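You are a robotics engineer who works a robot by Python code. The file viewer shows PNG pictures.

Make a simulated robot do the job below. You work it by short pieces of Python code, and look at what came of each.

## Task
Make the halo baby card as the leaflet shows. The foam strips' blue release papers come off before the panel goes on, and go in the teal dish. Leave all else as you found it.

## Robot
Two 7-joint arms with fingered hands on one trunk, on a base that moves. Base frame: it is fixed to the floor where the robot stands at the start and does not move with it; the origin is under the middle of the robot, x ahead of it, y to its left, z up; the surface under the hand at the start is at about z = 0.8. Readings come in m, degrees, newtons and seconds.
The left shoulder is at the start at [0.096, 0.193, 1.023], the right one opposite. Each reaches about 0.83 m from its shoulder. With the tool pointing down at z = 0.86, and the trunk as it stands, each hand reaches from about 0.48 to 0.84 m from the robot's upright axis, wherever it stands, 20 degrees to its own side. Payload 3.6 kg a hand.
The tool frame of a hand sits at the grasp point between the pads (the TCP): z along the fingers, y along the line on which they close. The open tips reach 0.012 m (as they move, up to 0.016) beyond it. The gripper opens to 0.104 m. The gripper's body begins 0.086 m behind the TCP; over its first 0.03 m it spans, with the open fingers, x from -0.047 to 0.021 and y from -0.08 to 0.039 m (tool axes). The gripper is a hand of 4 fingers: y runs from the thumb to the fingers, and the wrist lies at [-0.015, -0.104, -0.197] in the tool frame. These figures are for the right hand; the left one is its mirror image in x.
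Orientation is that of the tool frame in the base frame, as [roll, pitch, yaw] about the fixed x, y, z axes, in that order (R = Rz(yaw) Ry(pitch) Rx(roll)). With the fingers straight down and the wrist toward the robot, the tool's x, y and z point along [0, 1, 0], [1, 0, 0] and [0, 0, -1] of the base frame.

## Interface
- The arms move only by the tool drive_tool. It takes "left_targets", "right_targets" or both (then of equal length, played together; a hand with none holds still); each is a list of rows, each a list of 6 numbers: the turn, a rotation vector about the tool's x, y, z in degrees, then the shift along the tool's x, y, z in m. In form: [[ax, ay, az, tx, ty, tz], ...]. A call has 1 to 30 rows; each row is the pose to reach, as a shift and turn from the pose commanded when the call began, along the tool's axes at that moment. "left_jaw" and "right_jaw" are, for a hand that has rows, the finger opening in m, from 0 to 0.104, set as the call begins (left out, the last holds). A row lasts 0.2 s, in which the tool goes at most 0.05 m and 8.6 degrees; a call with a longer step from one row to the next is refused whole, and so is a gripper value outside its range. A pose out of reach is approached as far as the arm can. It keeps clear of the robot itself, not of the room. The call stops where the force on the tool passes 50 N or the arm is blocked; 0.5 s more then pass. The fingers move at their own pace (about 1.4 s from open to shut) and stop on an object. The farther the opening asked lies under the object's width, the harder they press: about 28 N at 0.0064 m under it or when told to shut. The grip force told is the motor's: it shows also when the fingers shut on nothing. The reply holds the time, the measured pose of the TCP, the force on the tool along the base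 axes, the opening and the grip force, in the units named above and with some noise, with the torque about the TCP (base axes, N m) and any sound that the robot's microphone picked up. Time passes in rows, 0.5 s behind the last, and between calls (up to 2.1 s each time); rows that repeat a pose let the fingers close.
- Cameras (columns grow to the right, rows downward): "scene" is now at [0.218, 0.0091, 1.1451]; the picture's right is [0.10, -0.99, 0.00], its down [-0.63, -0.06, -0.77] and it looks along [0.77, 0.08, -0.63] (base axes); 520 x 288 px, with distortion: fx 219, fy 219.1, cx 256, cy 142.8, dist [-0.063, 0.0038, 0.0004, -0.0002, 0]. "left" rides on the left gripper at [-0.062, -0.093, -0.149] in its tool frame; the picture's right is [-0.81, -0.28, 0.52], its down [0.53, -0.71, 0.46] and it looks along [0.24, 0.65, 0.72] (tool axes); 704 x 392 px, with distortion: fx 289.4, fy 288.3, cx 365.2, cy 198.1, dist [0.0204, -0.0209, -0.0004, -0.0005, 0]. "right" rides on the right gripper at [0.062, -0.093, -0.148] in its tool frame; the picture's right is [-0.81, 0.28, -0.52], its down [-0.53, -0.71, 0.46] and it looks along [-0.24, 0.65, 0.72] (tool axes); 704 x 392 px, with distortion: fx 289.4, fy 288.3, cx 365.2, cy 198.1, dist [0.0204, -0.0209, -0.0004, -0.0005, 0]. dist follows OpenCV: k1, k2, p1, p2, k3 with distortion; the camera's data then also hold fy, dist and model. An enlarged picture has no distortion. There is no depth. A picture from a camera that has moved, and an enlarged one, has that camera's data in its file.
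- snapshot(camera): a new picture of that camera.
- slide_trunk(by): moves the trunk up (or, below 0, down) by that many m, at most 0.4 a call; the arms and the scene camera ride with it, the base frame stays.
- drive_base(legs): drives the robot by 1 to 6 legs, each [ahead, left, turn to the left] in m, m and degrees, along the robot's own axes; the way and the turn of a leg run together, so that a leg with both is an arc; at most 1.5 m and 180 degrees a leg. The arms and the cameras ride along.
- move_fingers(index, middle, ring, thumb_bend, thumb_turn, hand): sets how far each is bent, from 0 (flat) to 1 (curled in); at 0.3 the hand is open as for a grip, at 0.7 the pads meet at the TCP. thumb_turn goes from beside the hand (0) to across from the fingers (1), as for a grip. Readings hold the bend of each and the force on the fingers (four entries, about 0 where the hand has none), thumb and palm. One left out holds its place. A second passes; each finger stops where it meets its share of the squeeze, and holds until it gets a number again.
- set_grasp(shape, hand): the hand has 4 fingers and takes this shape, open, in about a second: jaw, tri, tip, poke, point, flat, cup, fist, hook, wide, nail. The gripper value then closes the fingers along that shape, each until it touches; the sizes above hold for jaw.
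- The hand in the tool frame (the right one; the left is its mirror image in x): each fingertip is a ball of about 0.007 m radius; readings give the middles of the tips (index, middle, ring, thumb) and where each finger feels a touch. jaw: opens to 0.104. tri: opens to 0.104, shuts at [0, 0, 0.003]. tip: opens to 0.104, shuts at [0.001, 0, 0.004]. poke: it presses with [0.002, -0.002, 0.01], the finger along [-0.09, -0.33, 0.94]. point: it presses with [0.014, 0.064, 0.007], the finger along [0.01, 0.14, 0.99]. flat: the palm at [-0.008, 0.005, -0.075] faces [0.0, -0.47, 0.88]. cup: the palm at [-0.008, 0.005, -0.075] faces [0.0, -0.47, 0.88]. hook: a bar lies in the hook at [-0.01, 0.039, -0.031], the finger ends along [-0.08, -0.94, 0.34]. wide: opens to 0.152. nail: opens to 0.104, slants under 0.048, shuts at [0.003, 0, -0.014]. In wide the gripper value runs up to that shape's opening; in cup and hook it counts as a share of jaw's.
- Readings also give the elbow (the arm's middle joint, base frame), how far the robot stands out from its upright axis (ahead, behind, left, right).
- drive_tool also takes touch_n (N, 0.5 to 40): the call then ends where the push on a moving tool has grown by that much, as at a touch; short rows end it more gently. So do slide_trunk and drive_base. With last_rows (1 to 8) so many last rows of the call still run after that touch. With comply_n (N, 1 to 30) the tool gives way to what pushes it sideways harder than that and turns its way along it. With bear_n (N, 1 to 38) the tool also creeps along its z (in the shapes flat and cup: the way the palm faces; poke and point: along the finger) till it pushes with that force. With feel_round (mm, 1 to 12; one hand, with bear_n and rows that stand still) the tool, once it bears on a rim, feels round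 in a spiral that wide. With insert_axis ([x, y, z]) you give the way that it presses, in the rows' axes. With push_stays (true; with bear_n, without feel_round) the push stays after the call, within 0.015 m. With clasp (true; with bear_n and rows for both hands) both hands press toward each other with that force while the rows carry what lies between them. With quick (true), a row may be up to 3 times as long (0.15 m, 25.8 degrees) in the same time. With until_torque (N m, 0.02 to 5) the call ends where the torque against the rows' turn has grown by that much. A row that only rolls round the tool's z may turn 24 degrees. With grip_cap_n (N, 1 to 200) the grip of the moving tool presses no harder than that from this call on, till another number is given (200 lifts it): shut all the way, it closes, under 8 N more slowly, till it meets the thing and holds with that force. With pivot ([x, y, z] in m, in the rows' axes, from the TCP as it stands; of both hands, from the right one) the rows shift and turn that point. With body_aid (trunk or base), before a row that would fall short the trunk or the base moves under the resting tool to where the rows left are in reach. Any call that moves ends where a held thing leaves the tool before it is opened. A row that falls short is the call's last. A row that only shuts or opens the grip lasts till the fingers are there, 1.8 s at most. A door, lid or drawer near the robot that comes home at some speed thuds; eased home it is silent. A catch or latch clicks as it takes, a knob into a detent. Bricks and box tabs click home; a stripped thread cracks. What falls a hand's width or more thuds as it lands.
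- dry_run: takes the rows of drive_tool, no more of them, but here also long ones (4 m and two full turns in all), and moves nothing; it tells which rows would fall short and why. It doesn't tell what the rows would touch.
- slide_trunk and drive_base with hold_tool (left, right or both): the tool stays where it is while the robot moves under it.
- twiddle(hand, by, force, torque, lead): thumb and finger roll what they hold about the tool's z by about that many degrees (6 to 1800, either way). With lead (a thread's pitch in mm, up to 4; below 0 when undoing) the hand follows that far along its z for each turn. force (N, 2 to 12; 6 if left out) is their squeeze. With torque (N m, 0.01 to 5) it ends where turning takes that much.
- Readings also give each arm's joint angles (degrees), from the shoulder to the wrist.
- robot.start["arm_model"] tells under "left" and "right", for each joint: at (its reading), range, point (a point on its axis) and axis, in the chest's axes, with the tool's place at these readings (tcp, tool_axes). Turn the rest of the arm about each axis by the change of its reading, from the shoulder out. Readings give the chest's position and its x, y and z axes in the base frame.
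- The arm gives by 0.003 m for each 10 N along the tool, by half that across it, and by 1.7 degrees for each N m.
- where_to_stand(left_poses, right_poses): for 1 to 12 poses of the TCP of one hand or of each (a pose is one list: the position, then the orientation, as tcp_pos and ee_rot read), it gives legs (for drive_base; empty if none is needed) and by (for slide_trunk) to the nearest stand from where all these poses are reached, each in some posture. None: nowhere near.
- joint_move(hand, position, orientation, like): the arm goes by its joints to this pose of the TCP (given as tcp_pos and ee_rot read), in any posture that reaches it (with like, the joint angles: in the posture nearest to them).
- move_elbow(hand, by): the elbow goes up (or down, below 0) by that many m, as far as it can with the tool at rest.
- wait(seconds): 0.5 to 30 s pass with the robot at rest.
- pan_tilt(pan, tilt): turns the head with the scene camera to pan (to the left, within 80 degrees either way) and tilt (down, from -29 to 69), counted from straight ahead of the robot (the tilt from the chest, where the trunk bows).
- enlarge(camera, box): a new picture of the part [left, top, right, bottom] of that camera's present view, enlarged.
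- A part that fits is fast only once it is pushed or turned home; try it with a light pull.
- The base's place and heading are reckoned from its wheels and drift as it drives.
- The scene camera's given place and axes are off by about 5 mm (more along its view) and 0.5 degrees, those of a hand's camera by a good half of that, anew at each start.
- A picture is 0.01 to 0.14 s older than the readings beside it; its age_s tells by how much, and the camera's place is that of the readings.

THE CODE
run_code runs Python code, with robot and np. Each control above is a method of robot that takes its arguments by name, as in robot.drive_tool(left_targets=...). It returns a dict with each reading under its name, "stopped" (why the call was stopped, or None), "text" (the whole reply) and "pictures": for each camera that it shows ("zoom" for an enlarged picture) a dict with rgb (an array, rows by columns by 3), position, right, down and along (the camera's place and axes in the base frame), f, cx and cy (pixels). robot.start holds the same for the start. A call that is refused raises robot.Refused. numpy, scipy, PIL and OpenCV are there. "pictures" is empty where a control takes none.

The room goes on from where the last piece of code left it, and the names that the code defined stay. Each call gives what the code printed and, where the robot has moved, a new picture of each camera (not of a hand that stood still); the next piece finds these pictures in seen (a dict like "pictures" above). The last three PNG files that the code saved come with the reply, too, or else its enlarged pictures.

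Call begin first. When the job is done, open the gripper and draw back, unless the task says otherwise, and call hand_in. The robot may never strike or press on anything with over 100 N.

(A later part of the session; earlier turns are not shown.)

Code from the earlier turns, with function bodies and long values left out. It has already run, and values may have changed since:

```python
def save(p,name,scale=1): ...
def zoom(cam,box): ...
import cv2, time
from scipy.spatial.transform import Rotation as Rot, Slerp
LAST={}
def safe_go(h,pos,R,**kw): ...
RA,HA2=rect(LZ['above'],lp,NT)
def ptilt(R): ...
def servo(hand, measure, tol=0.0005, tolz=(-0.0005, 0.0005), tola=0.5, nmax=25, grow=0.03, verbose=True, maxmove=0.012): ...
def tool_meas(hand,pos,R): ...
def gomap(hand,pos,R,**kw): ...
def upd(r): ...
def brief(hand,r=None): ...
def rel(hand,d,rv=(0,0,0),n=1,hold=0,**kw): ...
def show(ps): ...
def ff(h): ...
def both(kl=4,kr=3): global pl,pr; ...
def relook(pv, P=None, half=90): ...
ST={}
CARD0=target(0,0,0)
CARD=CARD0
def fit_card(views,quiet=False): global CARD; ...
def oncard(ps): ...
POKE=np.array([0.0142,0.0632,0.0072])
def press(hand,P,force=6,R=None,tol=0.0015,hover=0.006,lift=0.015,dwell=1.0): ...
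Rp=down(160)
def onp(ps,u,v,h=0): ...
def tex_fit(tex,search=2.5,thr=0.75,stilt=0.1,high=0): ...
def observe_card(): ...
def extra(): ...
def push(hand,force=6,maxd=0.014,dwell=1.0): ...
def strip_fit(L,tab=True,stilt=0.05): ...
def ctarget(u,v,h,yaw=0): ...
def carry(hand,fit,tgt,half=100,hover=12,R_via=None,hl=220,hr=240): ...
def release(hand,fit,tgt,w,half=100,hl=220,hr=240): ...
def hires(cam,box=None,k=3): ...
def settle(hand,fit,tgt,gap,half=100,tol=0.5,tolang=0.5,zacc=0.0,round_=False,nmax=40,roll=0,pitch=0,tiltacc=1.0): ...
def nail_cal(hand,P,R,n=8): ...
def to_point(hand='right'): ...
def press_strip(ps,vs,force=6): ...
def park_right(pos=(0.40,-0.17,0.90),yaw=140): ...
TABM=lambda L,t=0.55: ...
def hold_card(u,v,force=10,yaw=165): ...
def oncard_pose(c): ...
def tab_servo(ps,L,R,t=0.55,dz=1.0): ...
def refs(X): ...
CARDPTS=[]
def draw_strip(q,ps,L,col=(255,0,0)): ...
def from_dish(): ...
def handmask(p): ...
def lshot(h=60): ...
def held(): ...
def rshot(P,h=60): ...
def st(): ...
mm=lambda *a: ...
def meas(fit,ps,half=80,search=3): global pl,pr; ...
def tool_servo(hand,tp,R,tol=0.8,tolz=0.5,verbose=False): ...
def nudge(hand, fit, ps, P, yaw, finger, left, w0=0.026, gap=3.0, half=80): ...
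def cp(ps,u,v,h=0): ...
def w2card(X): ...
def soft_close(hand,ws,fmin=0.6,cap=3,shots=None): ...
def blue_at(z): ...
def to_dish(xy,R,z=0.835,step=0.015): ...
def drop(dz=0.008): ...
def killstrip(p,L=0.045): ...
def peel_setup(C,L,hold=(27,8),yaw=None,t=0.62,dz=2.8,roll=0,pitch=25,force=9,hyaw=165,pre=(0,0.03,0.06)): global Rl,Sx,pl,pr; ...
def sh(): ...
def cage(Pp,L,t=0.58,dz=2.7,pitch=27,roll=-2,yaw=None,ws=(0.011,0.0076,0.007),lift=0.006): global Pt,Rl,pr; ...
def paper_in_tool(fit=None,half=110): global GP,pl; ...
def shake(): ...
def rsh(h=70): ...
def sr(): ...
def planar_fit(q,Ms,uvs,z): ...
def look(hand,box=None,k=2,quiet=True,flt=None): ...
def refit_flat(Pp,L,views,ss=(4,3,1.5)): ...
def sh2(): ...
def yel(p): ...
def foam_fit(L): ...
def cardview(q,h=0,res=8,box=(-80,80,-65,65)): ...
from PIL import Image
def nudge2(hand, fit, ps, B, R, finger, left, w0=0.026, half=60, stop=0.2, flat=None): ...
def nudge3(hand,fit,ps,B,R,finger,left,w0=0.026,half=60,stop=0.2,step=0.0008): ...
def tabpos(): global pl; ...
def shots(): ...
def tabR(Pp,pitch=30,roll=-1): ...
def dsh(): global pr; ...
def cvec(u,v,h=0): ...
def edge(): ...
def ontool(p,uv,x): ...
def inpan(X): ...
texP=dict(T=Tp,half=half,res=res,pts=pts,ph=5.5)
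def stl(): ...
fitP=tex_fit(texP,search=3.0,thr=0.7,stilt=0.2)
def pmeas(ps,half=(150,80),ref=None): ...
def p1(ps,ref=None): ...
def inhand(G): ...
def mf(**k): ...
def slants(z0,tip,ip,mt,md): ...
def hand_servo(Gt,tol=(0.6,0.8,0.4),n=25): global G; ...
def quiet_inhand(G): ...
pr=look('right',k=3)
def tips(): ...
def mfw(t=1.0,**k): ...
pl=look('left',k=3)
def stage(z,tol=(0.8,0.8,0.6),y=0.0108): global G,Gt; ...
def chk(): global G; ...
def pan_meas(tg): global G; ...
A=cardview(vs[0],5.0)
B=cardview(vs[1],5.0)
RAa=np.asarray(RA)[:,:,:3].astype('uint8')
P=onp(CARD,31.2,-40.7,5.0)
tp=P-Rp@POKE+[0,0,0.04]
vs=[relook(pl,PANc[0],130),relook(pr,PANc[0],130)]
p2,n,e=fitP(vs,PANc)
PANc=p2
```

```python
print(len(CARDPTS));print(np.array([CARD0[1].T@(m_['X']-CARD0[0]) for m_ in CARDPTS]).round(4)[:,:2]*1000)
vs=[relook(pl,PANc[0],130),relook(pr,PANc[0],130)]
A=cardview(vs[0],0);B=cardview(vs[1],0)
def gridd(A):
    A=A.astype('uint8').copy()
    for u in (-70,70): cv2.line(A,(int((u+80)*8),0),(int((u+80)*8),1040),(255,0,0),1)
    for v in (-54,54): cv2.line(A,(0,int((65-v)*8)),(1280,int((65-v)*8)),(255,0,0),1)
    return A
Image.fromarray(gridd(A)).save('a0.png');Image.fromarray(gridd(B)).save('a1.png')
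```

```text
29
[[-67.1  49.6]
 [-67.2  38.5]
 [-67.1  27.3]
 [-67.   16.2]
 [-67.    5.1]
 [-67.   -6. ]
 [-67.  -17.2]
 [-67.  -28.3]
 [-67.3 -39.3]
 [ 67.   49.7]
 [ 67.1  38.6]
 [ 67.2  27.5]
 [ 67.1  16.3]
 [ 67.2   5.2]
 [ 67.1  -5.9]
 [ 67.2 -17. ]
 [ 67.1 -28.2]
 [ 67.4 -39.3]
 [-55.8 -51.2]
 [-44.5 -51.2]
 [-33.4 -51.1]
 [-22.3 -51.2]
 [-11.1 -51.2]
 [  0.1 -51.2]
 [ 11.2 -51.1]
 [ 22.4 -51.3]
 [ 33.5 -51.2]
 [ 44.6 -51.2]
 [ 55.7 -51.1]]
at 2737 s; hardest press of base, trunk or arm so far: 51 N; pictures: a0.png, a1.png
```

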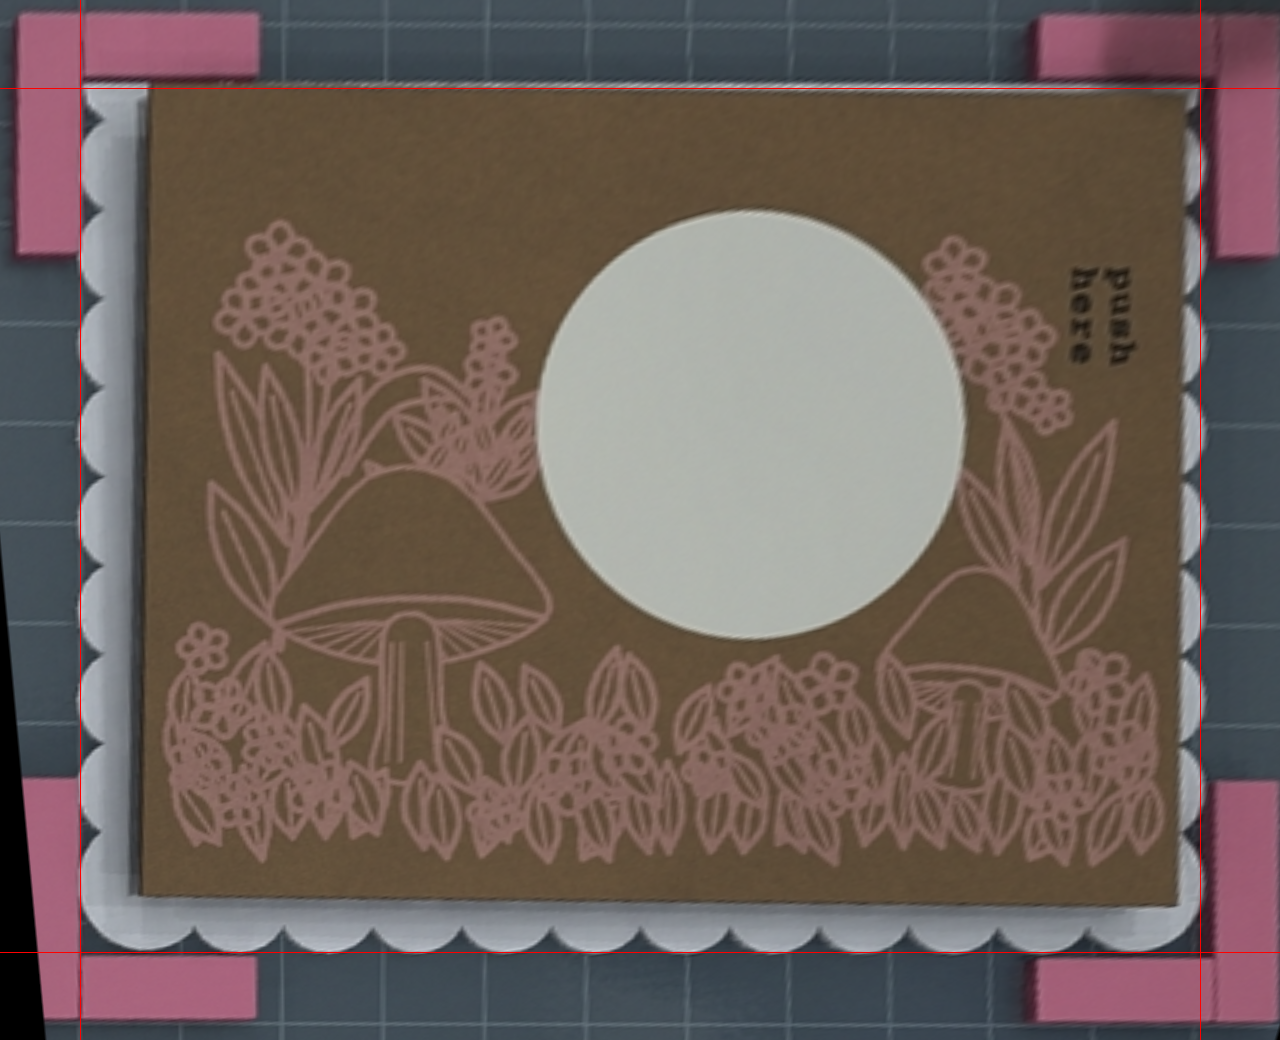

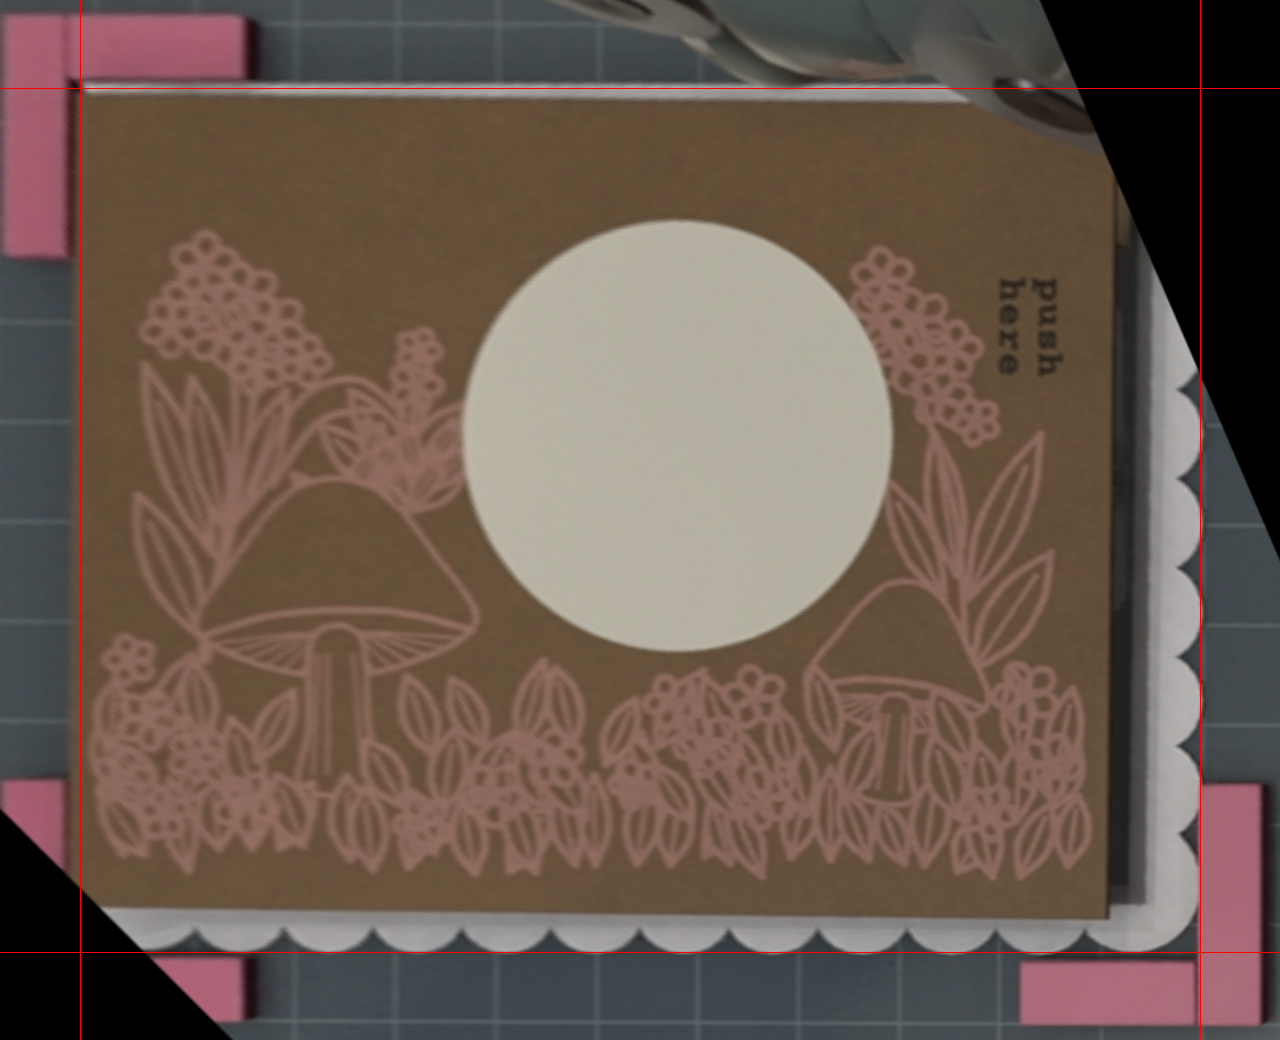

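```python
def relpos(lbl=''):
    both(3,3);vs=[relook(pl,PANc[0],130),relook(pr,PANc[0],130)];fit_card([pl,pr],quiet=True);p2,n,e=fitP(vs,PANc);o=oncard(p2)
    print(lbl,'card',(CARD0[1].T@(CARD[0]-CARD0[0])*1000).round(2),'panel on card',o[0].round(2),round(o[1],2),n,ff('right')[0]);ST['vs']=vs;return p2
P=onp(CARD,-74,0,1.0);tp=P-Rp@POKE
gomap('right',tp+[0,0,0.03],Rp);gomap('right',tp+[0,0,0.008],Rp);tool_servo('right',tp,Rp,tol=1.0,tolz=0.6)
relpos('start')
for i in range(10):
    rel('right',cvec(1.0,0,0) if False else CARD[1]@np.array([0.001,0,0]),n=1,hold=1)
    c=look('right')['tcp'];print(i,(CARD[1].T@(c[0]+c[1]@POKE-CARD[0])*1000).round(1),ff('right')[0],LAST['right_force'],LAST['right_touch'][0])
    if ff('right')[0]>0.9: break
    if (CARD[1].T@(c[0]+c[1]@POKE-CARD[0]))[0]>-0.0675: break
relpos('pushed');save(ST['vs'][0],'a0.png')
rel('right',CARD[1]@np.array([-0.003,0,0.002]),n=2);rel('right',[0,0,0.03],n=4);PANc=relpos('after')
```

```text
right t=2740.4 pos=[0.3824, 0.0344, 0.8508] rot=[-179.9, -0.4, 159.9] F=[0.8, 0.1, -0.2] w=0.096 gf=0.0 ff=[0.0, 0.0, 0.0, 0.0, 0.0, 0.0]
   err [0.0013 0.003  0.0014]
servo ok after 5 [ 0.47 -0.39  0.14] [-0.13 -0.17 -0.1 ]
start card [ 0.28  0.02 -0.19] panel on card [-0.8   0.82  4.78] -0.45 35 0.0
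Traceback (most recent call last):
  File "code307", line 9, in <module>
    c=look('right')['tcp'];print(i,(CARD[1].T@(c[0]+c[1]@POKE-CARD[0])*1000).round(1),ff('right')[0],LAST['right_force'],LAST['right_touch'][0])
                                                                                                                         ~~~~^^^^^^^^^^^^^^^
KeyError: 'right_touch'
at 2794 s; hardest press of base, trunk or arm so far: 51 N; pictures: scene, right, 11805_zoom.png, 11806_zoom.png, 11807_zoom.png
```

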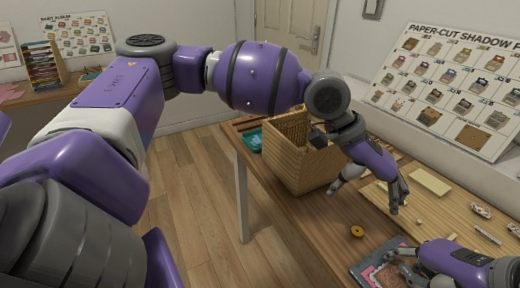

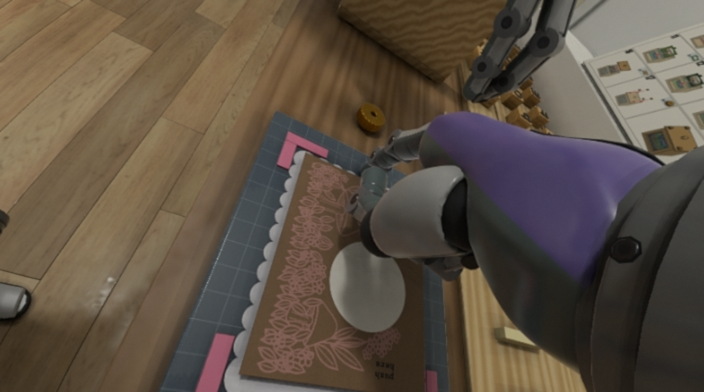

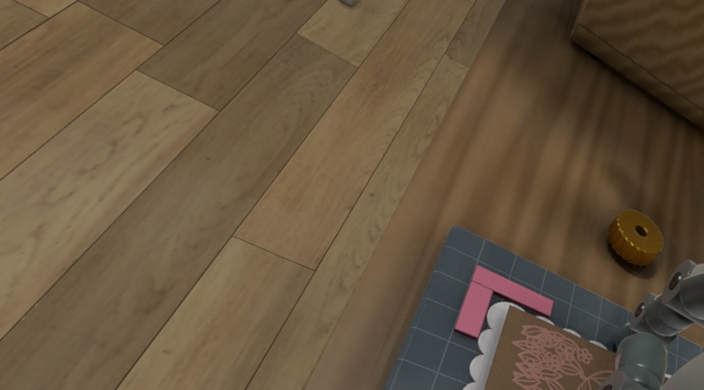

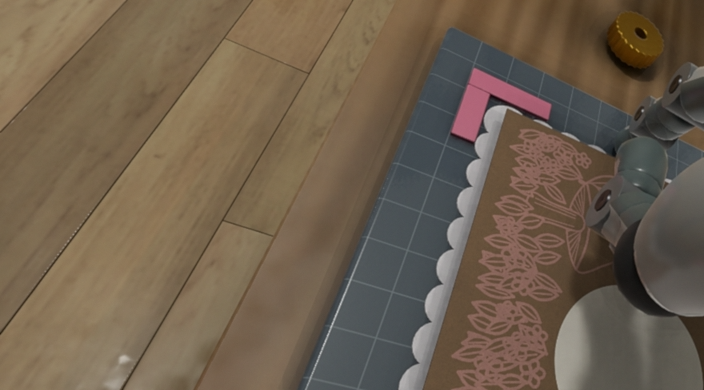

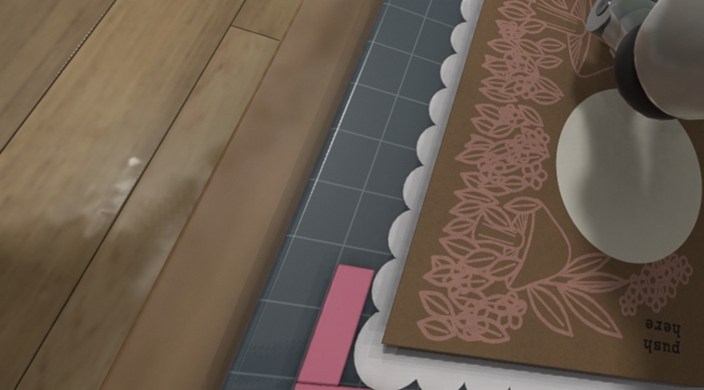

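```python
for i in range(10):
    c=look('right')['tcp'];t_=(CARD[1].T@(c[0]+c[1]@POKE-CARD[0])*1000);print(i,t_.round(1),ff('right')[0],LAST['right_force'],LAST.get('right_touch',[None])[0])
    if ff('right')[0]>0.9 or t_[0]>-67.5: break
    rel('right',CARD[1]@np.array([0.001,-t_[1]*0.0003,(1.0-t_[2])*0.0007]),n=1,hold=1)
relpos('pushed');save(ST['vs'][0],'a0.png')
rel('right',CARD[1]@np.array([-0.003,0,0.002]),n=2);rel('right',[0,0,0.03],n=4);PANc=relpos('after')
```

```text
0 [-73.1  -0.6   1.3] 0.0 [0.4, 0.0, 0.7] None
1 [-71.7  -0.2   1.3] 0.0 [0.0, 0.1, -0.7] None
2 [-70.9  -0.6   1.2] 0.1 [0.5, 0.8, -0.1] None
3 [-70.4   0.2   1.2] 0.0 [-0.6, 0.4, 0.2] None
4 [-69.    0.7   1.3] 0.0 [-0.9, 0.5, -0.4] None
5 [-68.1   0.2   1.4] 0.2 [0.0, -0.3, 1.1] None
6 [-67.5  -0.3   1.6] 0.6 [-0.2, 0.5, 0.4] [0.0137, 0.058, 0.003]
7 [-67.3   0.4   1.2] 1.5 [-0.2, 0.9, 0.1] [0.0125, 0.0579, 0.0017]
piece not found
pushed card [ 0.48  0.11 -0.06] panel on card [-1.4   0.84  4.71] -0.39 0 1.5
piece not found
after card [ 0.45  0.09 -0.08] panel on card [-1.37  0.86  4.72] -0.37 0 0.0
at 2864 s; hardest press of base, trunk or arm so far: 51 N; pictures: scene, right, a0.png
```

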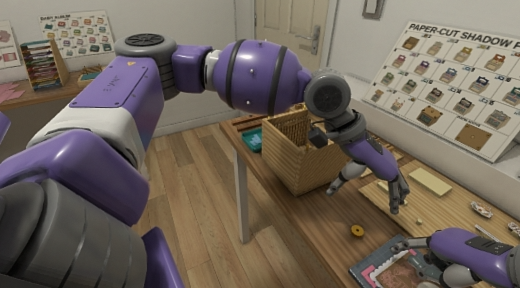

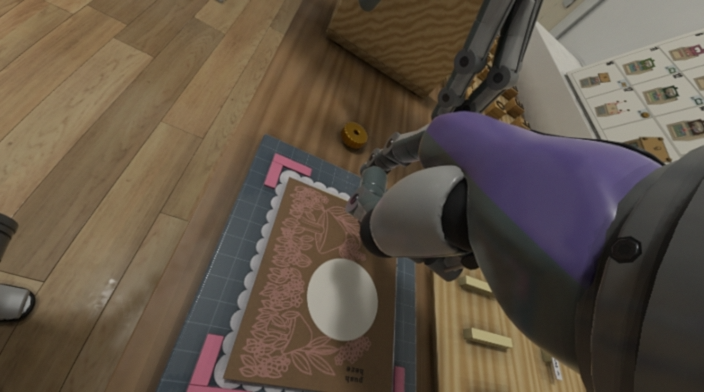

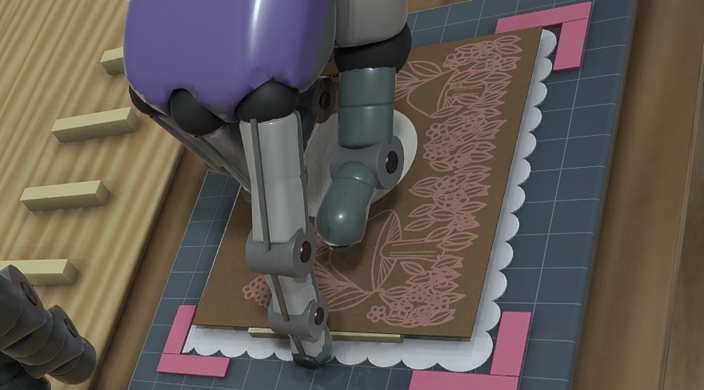

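```python
both(3,3);vs=[relook(pl,PANc[0],130),relook(pr,PANc[0],130)];fit_card([pl,pr])
p2,n,e=tex_fit(texP,search=8.0,thr=0.7,stilt=0.2)(vs,PANc);p2,n,e=fitP(vs,p2,1.5);print(oncard(p2),ptilt(p2[1]),n,e);PANc=p2
import glob,os
print([f for f in sorted(glob.glob('*.png'),key=os.path.getmtime) if not f[0].isdigit()])
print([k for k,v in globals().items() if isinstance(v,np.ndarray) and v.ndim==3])
save(zoom('left',[60,0,290,128]),'a0.png')
```

```text
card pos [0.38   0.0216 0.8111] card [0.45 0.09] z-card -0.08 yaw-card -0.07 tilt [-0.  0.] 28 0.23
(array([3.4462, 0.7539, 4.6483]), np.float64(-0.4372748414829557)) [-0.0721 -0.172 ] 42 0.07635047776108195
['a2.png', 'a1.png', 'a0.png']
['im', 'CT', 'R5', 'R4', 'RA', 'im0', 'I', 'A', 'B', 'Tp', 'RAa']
at 2881 s; hardest press of base, trunk or arm so far: 51 N; pictures: a0.png
```

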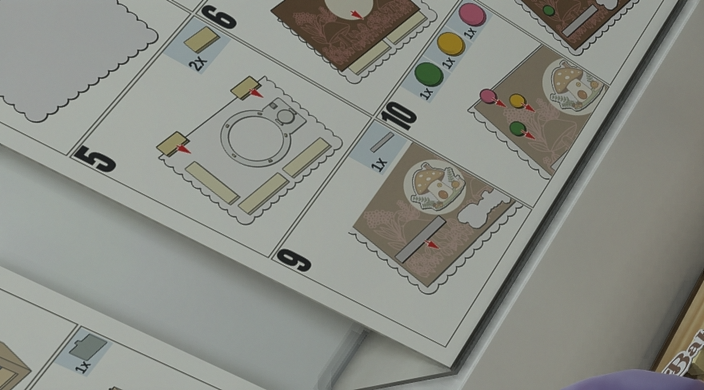

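```python
def pan_now():
    global PANc
    vs=[relook(pl,PANc[0],130)];p2,n,e=tex_fit(texP,search=4.0,thr=0.7,stilt=0.05)(vs,PANc);p2,n,e=fitP(vs,p2,1.5)
    if n<6: raise RuntimeError('panel lost')
    PANc=p2;o=oncard(p2);return np.r_[o[0][:2],o[1]]
def edge_push(u,v,d,left,R=None,h=1.2,nmax=14):
    R=Rp if R is None else R;d=np.array(d,float)
    P=onp(CARD,u,v,h);tp=P-R@POKE
    gomap('right',tp+[0,0,0.03],R);gomap('right',tp+[0,0,0.008],R);tool_servo('right',tp,R,tol=1.0,tolz=0.6)
    global PANc
    PANc=relpos('start');o0=oncard(PANc);o0=np.r_[o0[0][:2],o0[1]];b=pan_now()-o0
    for i in range(nmax):
        o=pan_now()-b;l=left(o);c=look('right')['tcp'];t_=(CARD[1].T@(c[0]+c[1]@POKE-CARD[0])*1000);print(i,t_.round(1),o.round(2),round(l,2),ff('right')[0])
        if l<0.25 or ff('right')[0]>0.9: break
        side=np.array([u,v])-t_[:2];side-=d*(side@d);s=min(1.0,max(0.4,l*0.6))
        rel('right',CARD[1]@np.r_[d*s+side*0.4,(h-t_[2])*0.7]*0.001,n=1,hold=1)
    rel('right',CARD[1]@np.r_[-d*0.003,0.001],n=2);rel('right',[0,0,0.03],n=4);PANc=relpos('after')
edge_push(74.5,7,(-1,0),lambda o:o[0]-0.2)
```

```text
servo ok after 2 [-0.82 -0.48 -0.28] [ 0.05 -0.37 -0.16]
start card [ 0.47  0.07 -0.13] panel on card [3.44 0.77 4.79] -0.45 67 0.1
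0 [73.7  6.8  1.1] [ 3.44  0.76 -0.45] 3.24 0.1
1 [72.7  7.3  1. ] [ 3.42  0.77 -0.45] 3.22 0.0
2 [71.8  7.7  0.9] [ 2.99  0.81 -0.31] 2.79 0.1
3 [71.5  6.8  1.2] [ 2.53  0.62 -0.44] 2.33 0.1
4 [70.1  6.4  1.2] [ 1.26  0.42 -0.48] 1.06 0.3
5 [69.3  6.9  1.4] [ 0.43  0.48 -0.24] 0.23 0.3
after card [-0.48 -0.16 -0.1 ] panel on card [0.86 0.71 4.76] -0.09 67 0.0
at 2975 s; hardest press of base, trunk or arm so far: 51 N; pictures: scene, right, 12062_zoom.png, 12063_zoom.png, 12064_zoom.png
```

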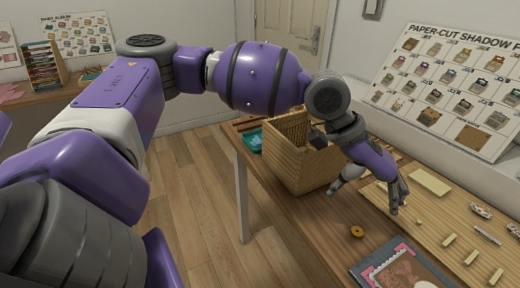

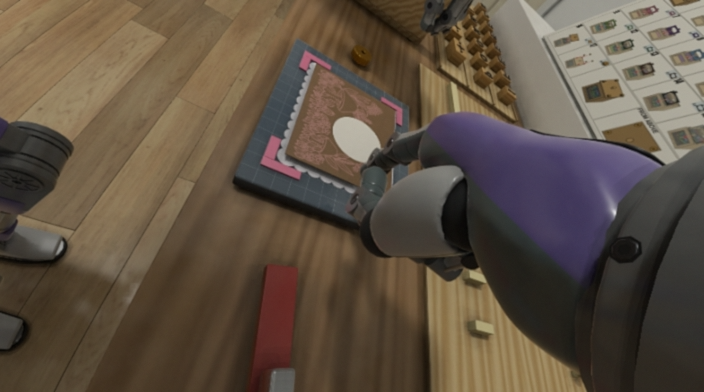

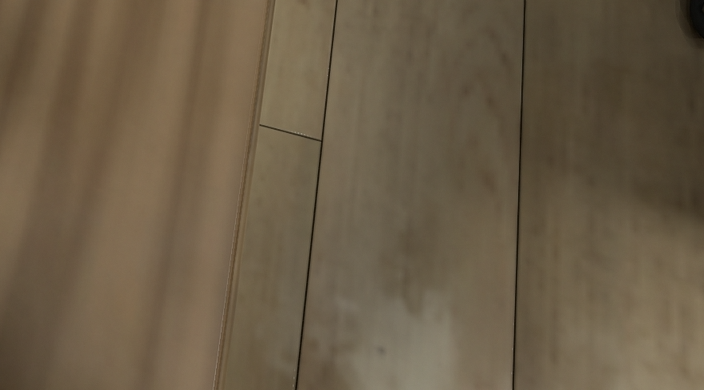

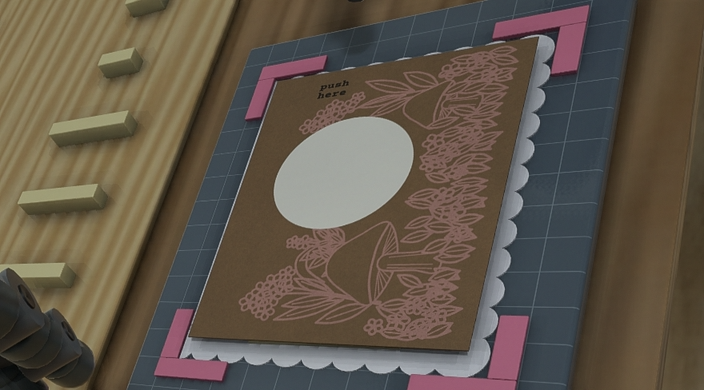

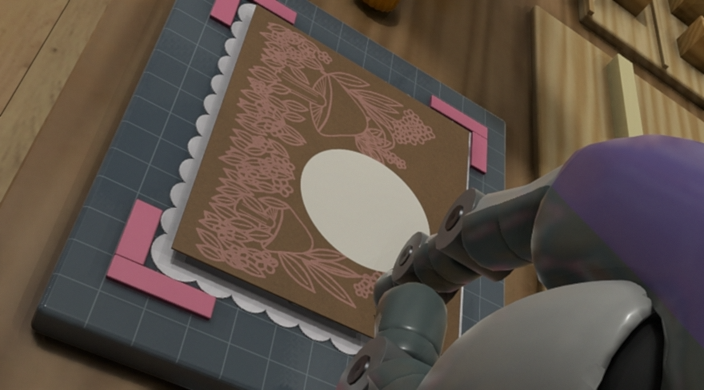

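```python
edge_push(1,59.5,(0,-1),lambda o:o[1]+0.0)
```

```text
right t=2978.2 pos=[0.431, -0.0521, 0.8521] rot=[-179.7, 0.0, 160.0] F=[-0.3, 0.2, 0.5] w=0.0001 gf=0.0 ff=[0.0, 0.1, 0.0, 0.0, 0.0, 0.0]
   err [ 0.0005 -0.0017  0.0026]
servo ok after 3 [0.16 0.12 0.21] [ 0.04 -0.05  0.15]
start card [-0.74 -0.24  0.14] panel on card [1.11 0.75 4.55] -0.12 66 0.1
0 [ 1.5 59.5  1.4] [ 1.12  0.77 -0.12] 0.77 0.1
1 [ 1.  58.6  1.5] [ 1.11  0.75 -0.12] 0.75 0.1
2 [ 1.  58.6  1.5] [ 1.12  0.76 -0.12] 0.76 0.0
3 [ 0.1 59.1  1.3] [ 1.09  0.77 -0.12] 0.77 0.0
4 [ 0.6 57.8  1.5] [ 1.12  0.74 -0.12] 0.74 0.0
5 [ 1.7 57.1  0.5] [ 1.14  0.74 -0.12] 0.74 0.3
6 [ 1.3 56.2  0.6] [ 0.98 -0.07  0.02] -0.07 0.3
after card [-0.98 -0.9   0.3 ] panel on card [1.23 0.62 4.38] -0.03 66 0.1
at 3074 s; hardest press of base, trunk or arm so far: 51 N; pictures: scene, right, 12209_zoom.png, 12210_zoom.png, 12211_zoom.png
```

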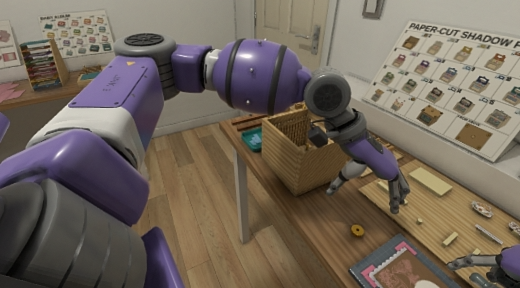

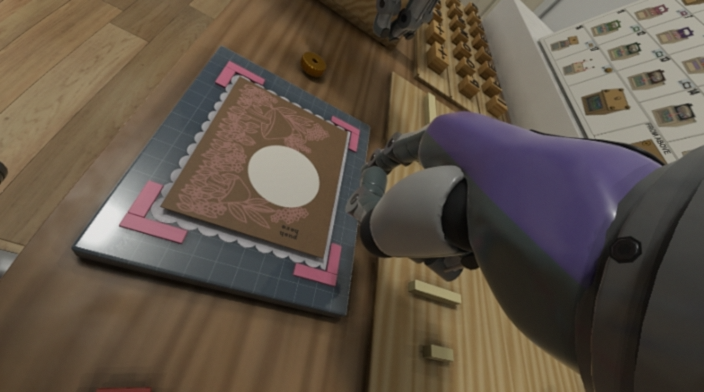

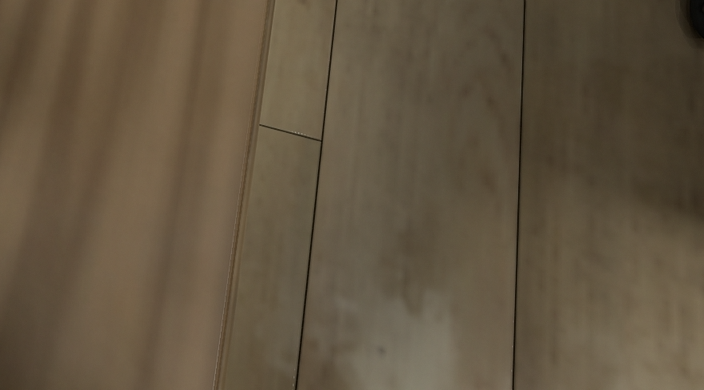

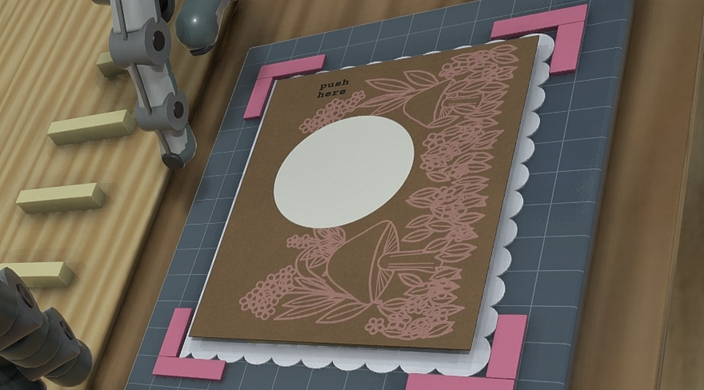

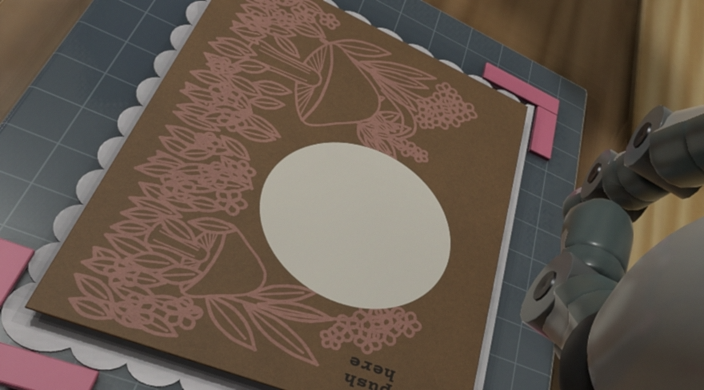

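```python
edge_push(1,58.5,(0,-1),lambda o:o[1]+0.05,h=1.5)
```

```text
servo ok after 3 [ 0.31 -0.18  0.17] [ 0.07 -0.16  0.13]
start card [-0.89 -0.82  0.15] panel on card [1.14 0.54 4.54] -0.07 66 0.1
0 [ 1.2 58.1  1.9] [ 1.15  0.54 -0.07] 0.59 0.1
1 [ 1.2 58.1  1.9] [ 1.15  0.53 -0.07] 0.58 0.0
2 [ 0.8 57.2  2. ] [ 1.14  0.53 -0.07] 0.58 0.1
3 [ 0.9 57.2  1. ] [ 1.15  0.53 -0.07] 0.58 0.0
4 [ 0.6 56.7  1.3] [ 1.15  0.54 -0.07] 0.59 0.0
5 [ 0.1 55.8  1.4] [ 1.13  0.53 -0.06] 0.58 0.0
6 [ 0.1 55.8  1.3] [ 1.15  0.52 -0.07] 0.57 0.0
7 [ 1.  55.4  2.4] [ 1.21  0.37 -0.15] 0.42 0.0
8 [ 1.  55.3  2.4] [ 1.19  0.37 -0.15] 0.42 0.0
9 [ 1.3 54.2  0.9] [ 1.13 -1.59 -0.29] -1.54 0.7
after card [-0.81 -0.83  0.01] panel on card [ 1.11 -1.78  4.67] -0.22 66 0.0
at 3187 s; hardest press of base, trunk or arm so far: 51 N; pictures: scene, right, 12383_zoom.png, 12384_zoom.png, 12385_zoom.png
```

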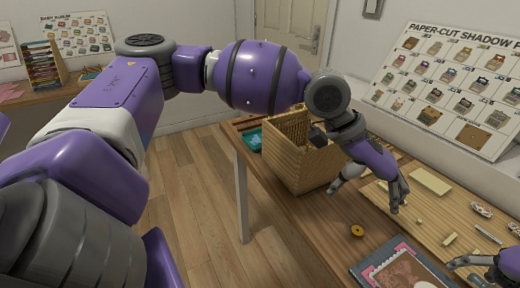

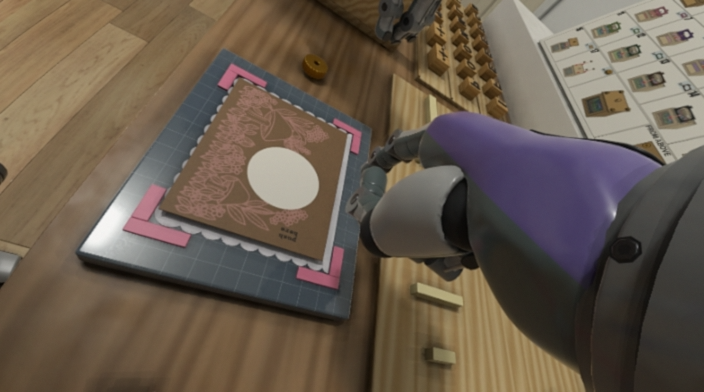

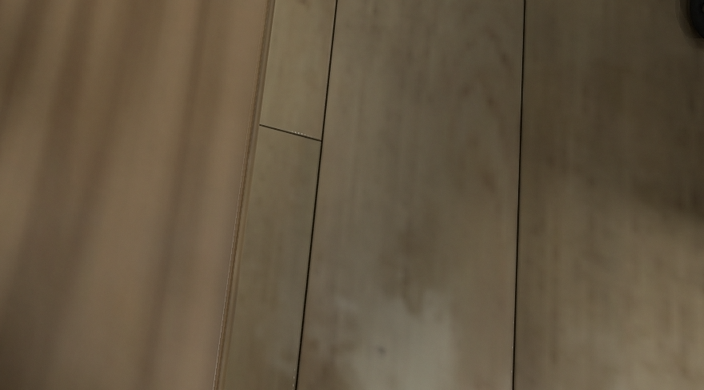

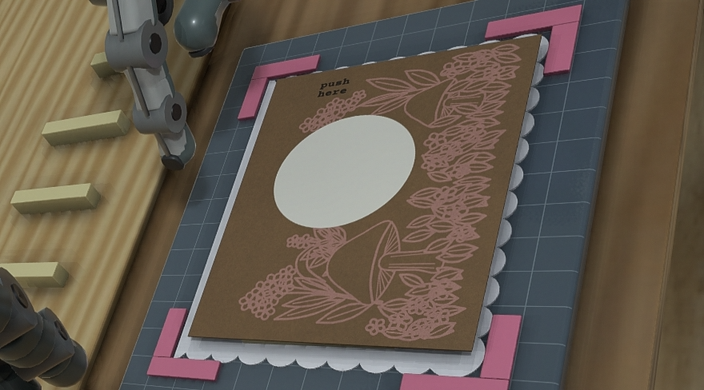

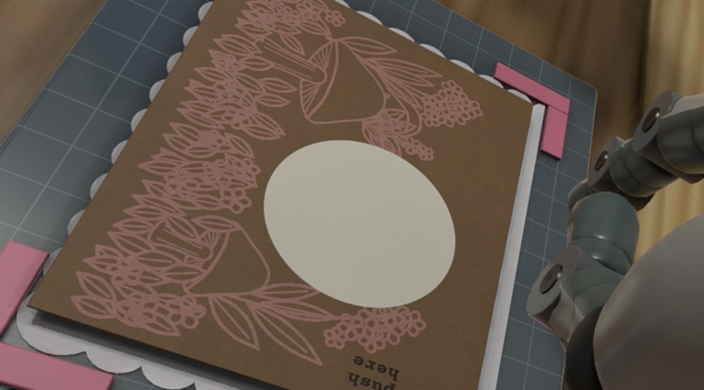

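```python
def edge_push(u,v,d,left,R=None,h=1.3,nmax=25):
    global PANc,pr
    R=Rp if R is None else R;d=np.array(d,float)
    P=onp(CARD,u,v,h);tp=P-R@POKE
    gomap('right',tp+[0,0,0.03],R);gomap('right',tp+[0,0,0.008],R);tool_servo('right',tp,R,tol=1.0,tolz=0.5)
    PANc=relpos('start');o0=oncard(PANc);o0=np.r_[o0[0][:2],o0[1]]
    def now():
        fit_card([relook(pl,CARD[0],130)],quiet=True);return pan_now()
    b=now()-o0
    for i in range(nmax):
        o=now()-b;l=left(o);c=look('right')['tcp'];t_=(CARD[1].T@(c[0]+c[1]@POKE-CARD[0])*1000);print(i,t_.round(1),o.round(2),round(l,2),ff('right')[0])
        if l<0.35 or ff('right')[0]>0.9: break
        side=np.array([u,v])-t_[:2];side-=d*(side@d);dz=np.clip((h-t_[2])*0.5,-0.4,0.6);s=min(0.7,max(0.35,l*0.4))+min(0,dz)*0.5
        rel('right',CARD[1]@np.r_[d*s+side*0.4,dz]*0.001,n=1,hold=1)
    rel('right',CARD[1]@np.r_[-d*0.003,0.001],n=2);rel('right',[0,0,0.03],n=4);PANc=relpos('after')
edge_push(2,-59.0,(0,1),lambda o:-o[1])
```

```text
right t=3190.5 pos=[0.3112, -0.038, 0.8516] rot=[-180.0, -0.1, 159.9] F=[-0.3, -0.1, -0.4] w=0.0958 gf=0.1 ff=[0.0, 0.1, 0.0, 0.0, 0.1, 0.0]
   err [-0.001  -0.0024  0.0017]
servo ok after 1 [-0.67  0.63 -0.46] [ 0.12 -0.49  0.16]
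start card [-0.6  -0.61 -0.33] panel on card [0.93 0.01 4.93] -0.19 32 0.0
0 [  1.4 -58.4   0.8] [ 0.97  0.02 -0.14] -0.02 0.0
after card [-0.54 -0.65 -0.42] panel on card [ 0.8  -0.04  5.18] -0.13 38 0.0
at 3241 s; hardest press of base, trunk or arm so far: 51 N; pictures: scene, right, 12462_zoom.png, 12463_zoom.png, 12464_zoom.png
```

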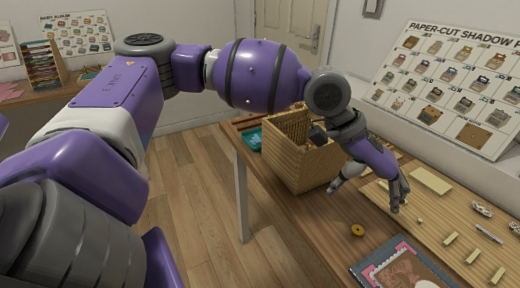

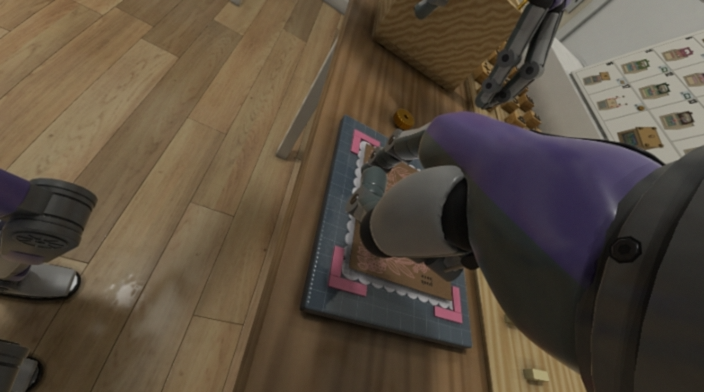

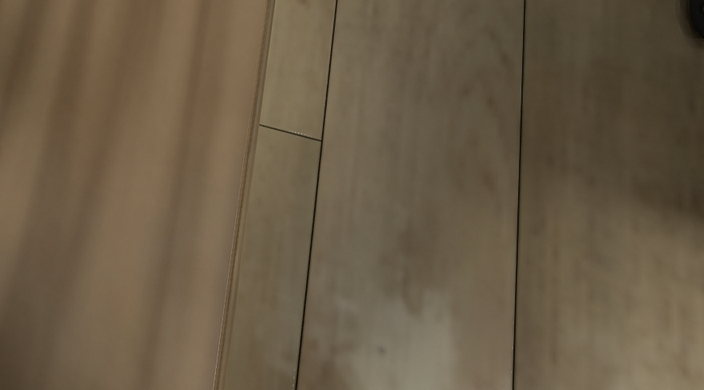

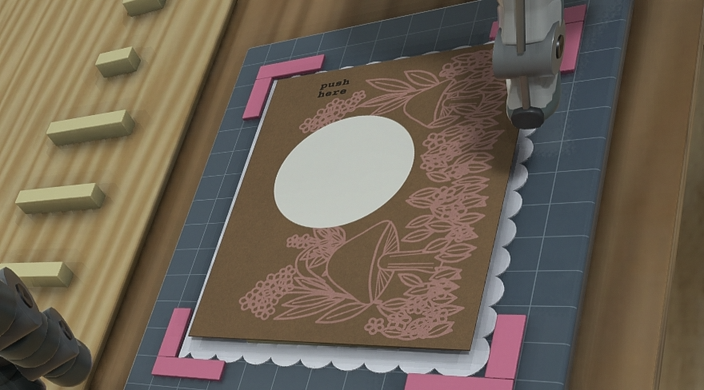

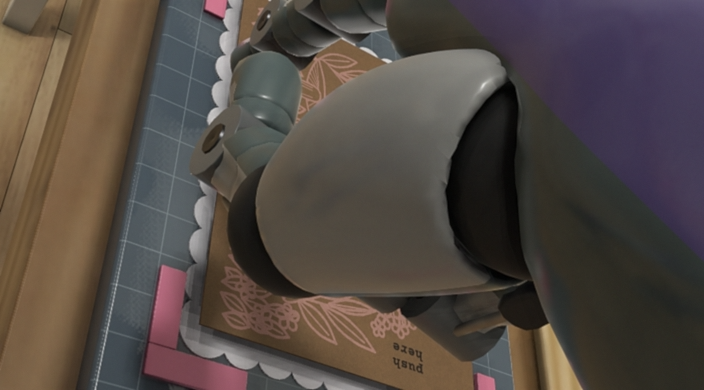

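```python
def press_watch(u,v,h,force,dwell=2.0,R=None):
    global PANc
    R=Rp if R is None else R
    tp=onp(CARD,u,v,h)+[0,0,0.005]-R@POKE
    gomap('right',tp+[0,0,0.015],R);gomap('right',tp,R)
    servo('right',tool_meas('right',tp,R),tol=0.0015,tolz=(-0.003,0.003),tola=1,verbose=False)
    PANc=relpos('before');print(ptilt(PANc[1]))
    f=push('right',force,0.013,dwell);print(LAST['text'].split('\n')[-1],LAST['right_fingertips'][0])
    PANc=relpos('during');print(ptilt(PANc[1]));save(ST['vs'][0],'a0.png')
    rel('right',[0,0,0.02],n=4);PANc=relpos('after');print(ptilt(PANc[1]))
press_watch(0,0,4.8,13)
```

```text
servo ok after 0 [-1.45  0.37 -1.46] [0.36 0.07 0.17]
before card [-0.57 -0.66 -0.15] panel on card [0.94 0.   4.78] -0.31 54 0.1
[ 0.0194 -0.0825]
  pressed [-0.32, -1.29, 9.74] [9.3 0.1] ['[[0.0153, 0.0654, 0.0049], -, -, -]'] []
stops so far: 1 [0.0137, 0.0631, -0.0001]
during card [-0.42 -0.49 -0.31] panel on card [ 0.63 -0.22  4.49] -0.35 53 9.3
[ 0.0016 -0.0301]
after card [ 0.32 -0.6  -0.07] panel on card [ 0.78 -0.13  4.78] -0.39 53 0.1
[ 0.0249 -0.045 ]
at 3302 s; hardest press of base, trunk or arm so far: 51 N; pictures: scene, right, a0.png
```

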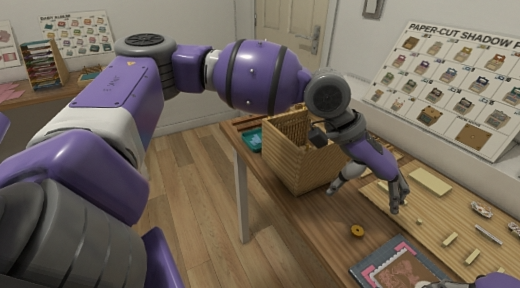

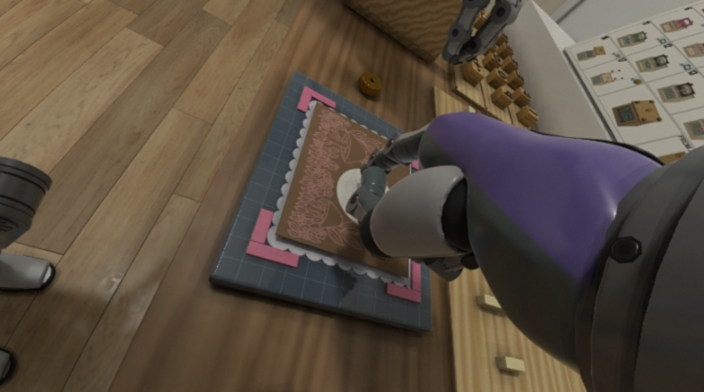

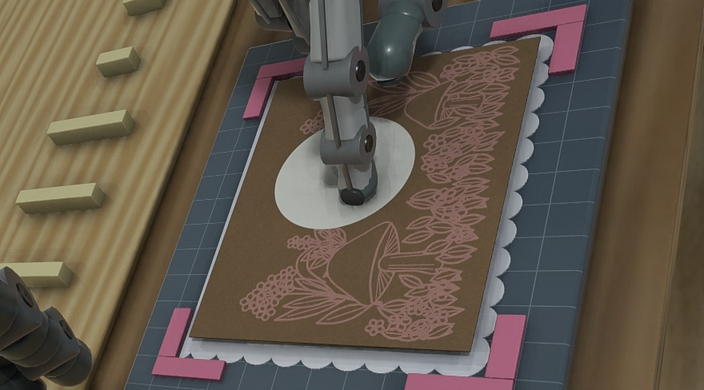

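```python
edge_push(72.5,3,(-1,0),lambda o:o[0]+0.3)
```

```text
servo ok after 2 [-0.54  0.15  0.36] [ 0.07 -0.11 -0.13]
start card [ 0.28 -0.57 -0.1 ] panel on card [ 0.81 -0.15  4.76] -0.38 67 0.1
0 [72.2  3.9  1.6] [ 0.88 -0.08 -0.35] 1.18 0.1
1 [72.3  3.9  1.7] [ 0.9  -0.09 -0.36] 1.2 0.1
2 [71.2  3.5  2.2] [ 0.93 -0.08 -0.35] 1.23 0.0
3 [71.3  2.2  0.8] [ 0.88 -0.06 -0.35] 1.18 0.1
4 [71.6  2.1  2.2] [ 0.88 -0.1  -0.33] 1.18 0.0
5 [71.9  3.   1. ] [ 0.89 -0.08 -0.34] 1.19 0.2
6 [71.5  3.1  1.2] [ 0.79 -0.11 -0.31] 1.09 0.1
7 [71.5  3.1  1.1] [ 0.86 -0.09 -0.35] 1.16 0.2
8 [70.5  3.6  1.1] [ 0.87 -0.1  -0.35] 1.17 0.2
9 [70.2  3.   1.3] [ 0.77 -0.17 -0.36] 1.07 0.3
10 [69.3  3.4  1. ] [ 0.32 -0.08 -0.29] 0.62 0.3
11 [69.2  3.5  1. ] [ 0.32 -0.07 -0.24] 0.62 0.2
12 [69.3  3.5  1. ] [ 0.34 -0.01 -0.26] 0.64 0.3
13 [69.   2.6  1.2] [-0.1  -0.13 -0.39] 0.2 0.2
after card [-0.72 -0.34 -0.25] panel on card [-0.15 -0.34  4.94] -0.51 67 0.0
at 3439 s; hardest press of base, trunk or arm so far: 51 N; pictures: scene, right, 12756_zoom.png, 12757_zoom.png, 12758_zoom.png
```

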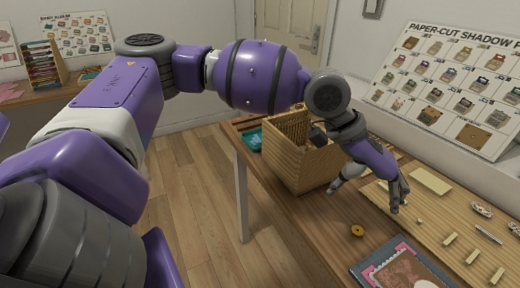

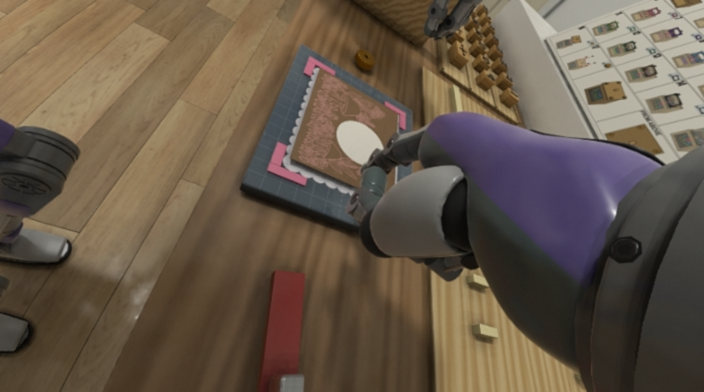

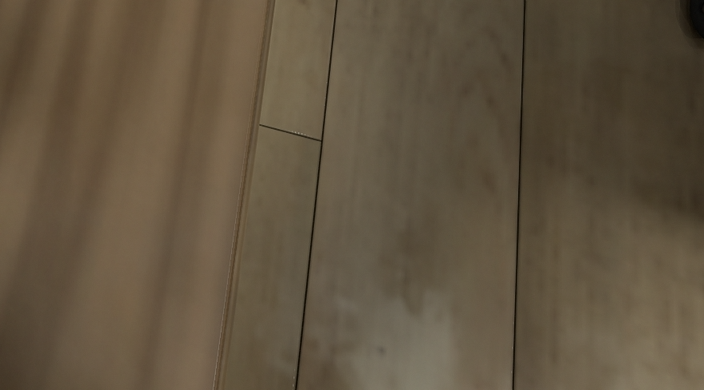

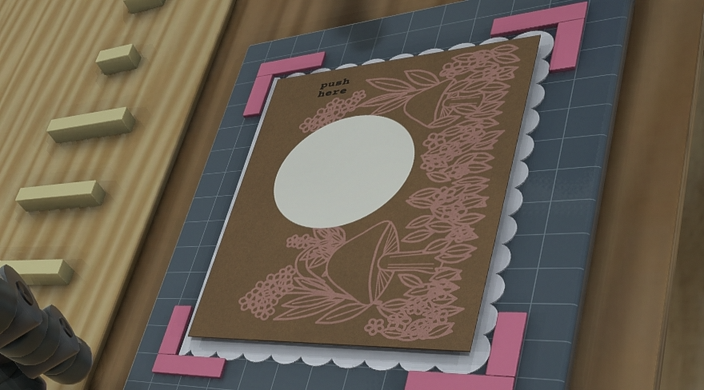

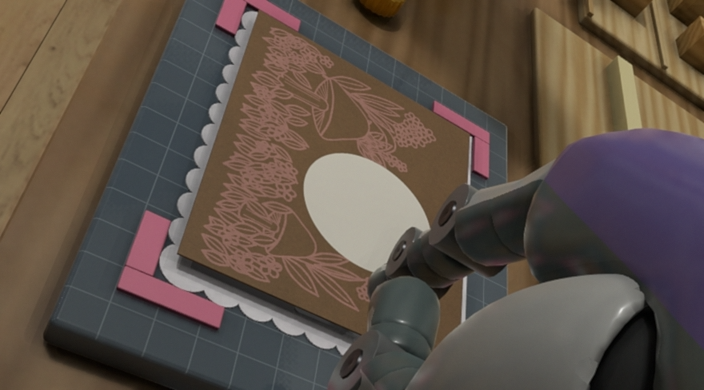

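```python
def push(hand,force=6,maxd=0.014,dwell=1.0):
    rel(hand,[0,0,-maxd],n=int(maxd/0.001),touch_n=min(force,8));x=extra()
    for k in range(12):
        upd(robot.wait(seconds=0.6));f=LAST[hand+'_mean force'];x+=extra()
        if f[2]>0.9*force or f[2]<0.5 and k>1: break
        rel(hand,[0,0,-min(0.002,(force-f[2])/3000)],n=1,hold=1);x+=extra()
        if LAST['stopped']: brief(hand);break
    upd(robot.wait(seconds=dwell));f=LAST[hand+'_mean force'];x+=extra()
    print('  pressed',k,f,ff(hand)[[0,4]],[l[len(hand)+8:] for l in LAST['text'].split('\n') if l.startswith(hand+'_touch')],x)
    return f
press_watch(-55.2,0,4.8,25)
```

```text
right t=3442.2 pos=[0.3762, 0.0115, 0.8412] rot=[-179.6, 0.0, 159.8] F=[-0.1, 0.0, 0.0] w=0.0001 gf=0.1 ff=[0.0, 0.0, 0.1, 0.1, 0.1, 0.0]
   err [-0.0021 -0.0018 -0.002 ]
servo ok after 0 [ 0.19 -0.99  0.88] [-0.11  0.02 -0.09]
before card [-0.25 -0.34 -0.21] panel on card [-0.57 -0.33  4.85] -0.27 39 0.0
[-0.0587 -0.1417]
  pressed 10 [-1.84, -2.39, 23.14] [23.3  0. ] ['[[0.014, 0.0649, 0.0035], -, -, -]'] []
stops so far: 1 [0.0141, 0.0633, -0.0002]
during card [-0.6  -0.61  0.07] panel on card [-1.45  0.13  6.76] -0.29 38 23.3
[2.1356 0.0589]
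piece not found
after card [ 0.36 -0.03  0.08] panel on card [-2.43 -0.46  6.75] -0.3 0 5.4
[2.1356 0.0589]
at 3512 s; hardest press of base, trunk or arm so far: 51 N; pictures: scene, right, a0.png
```

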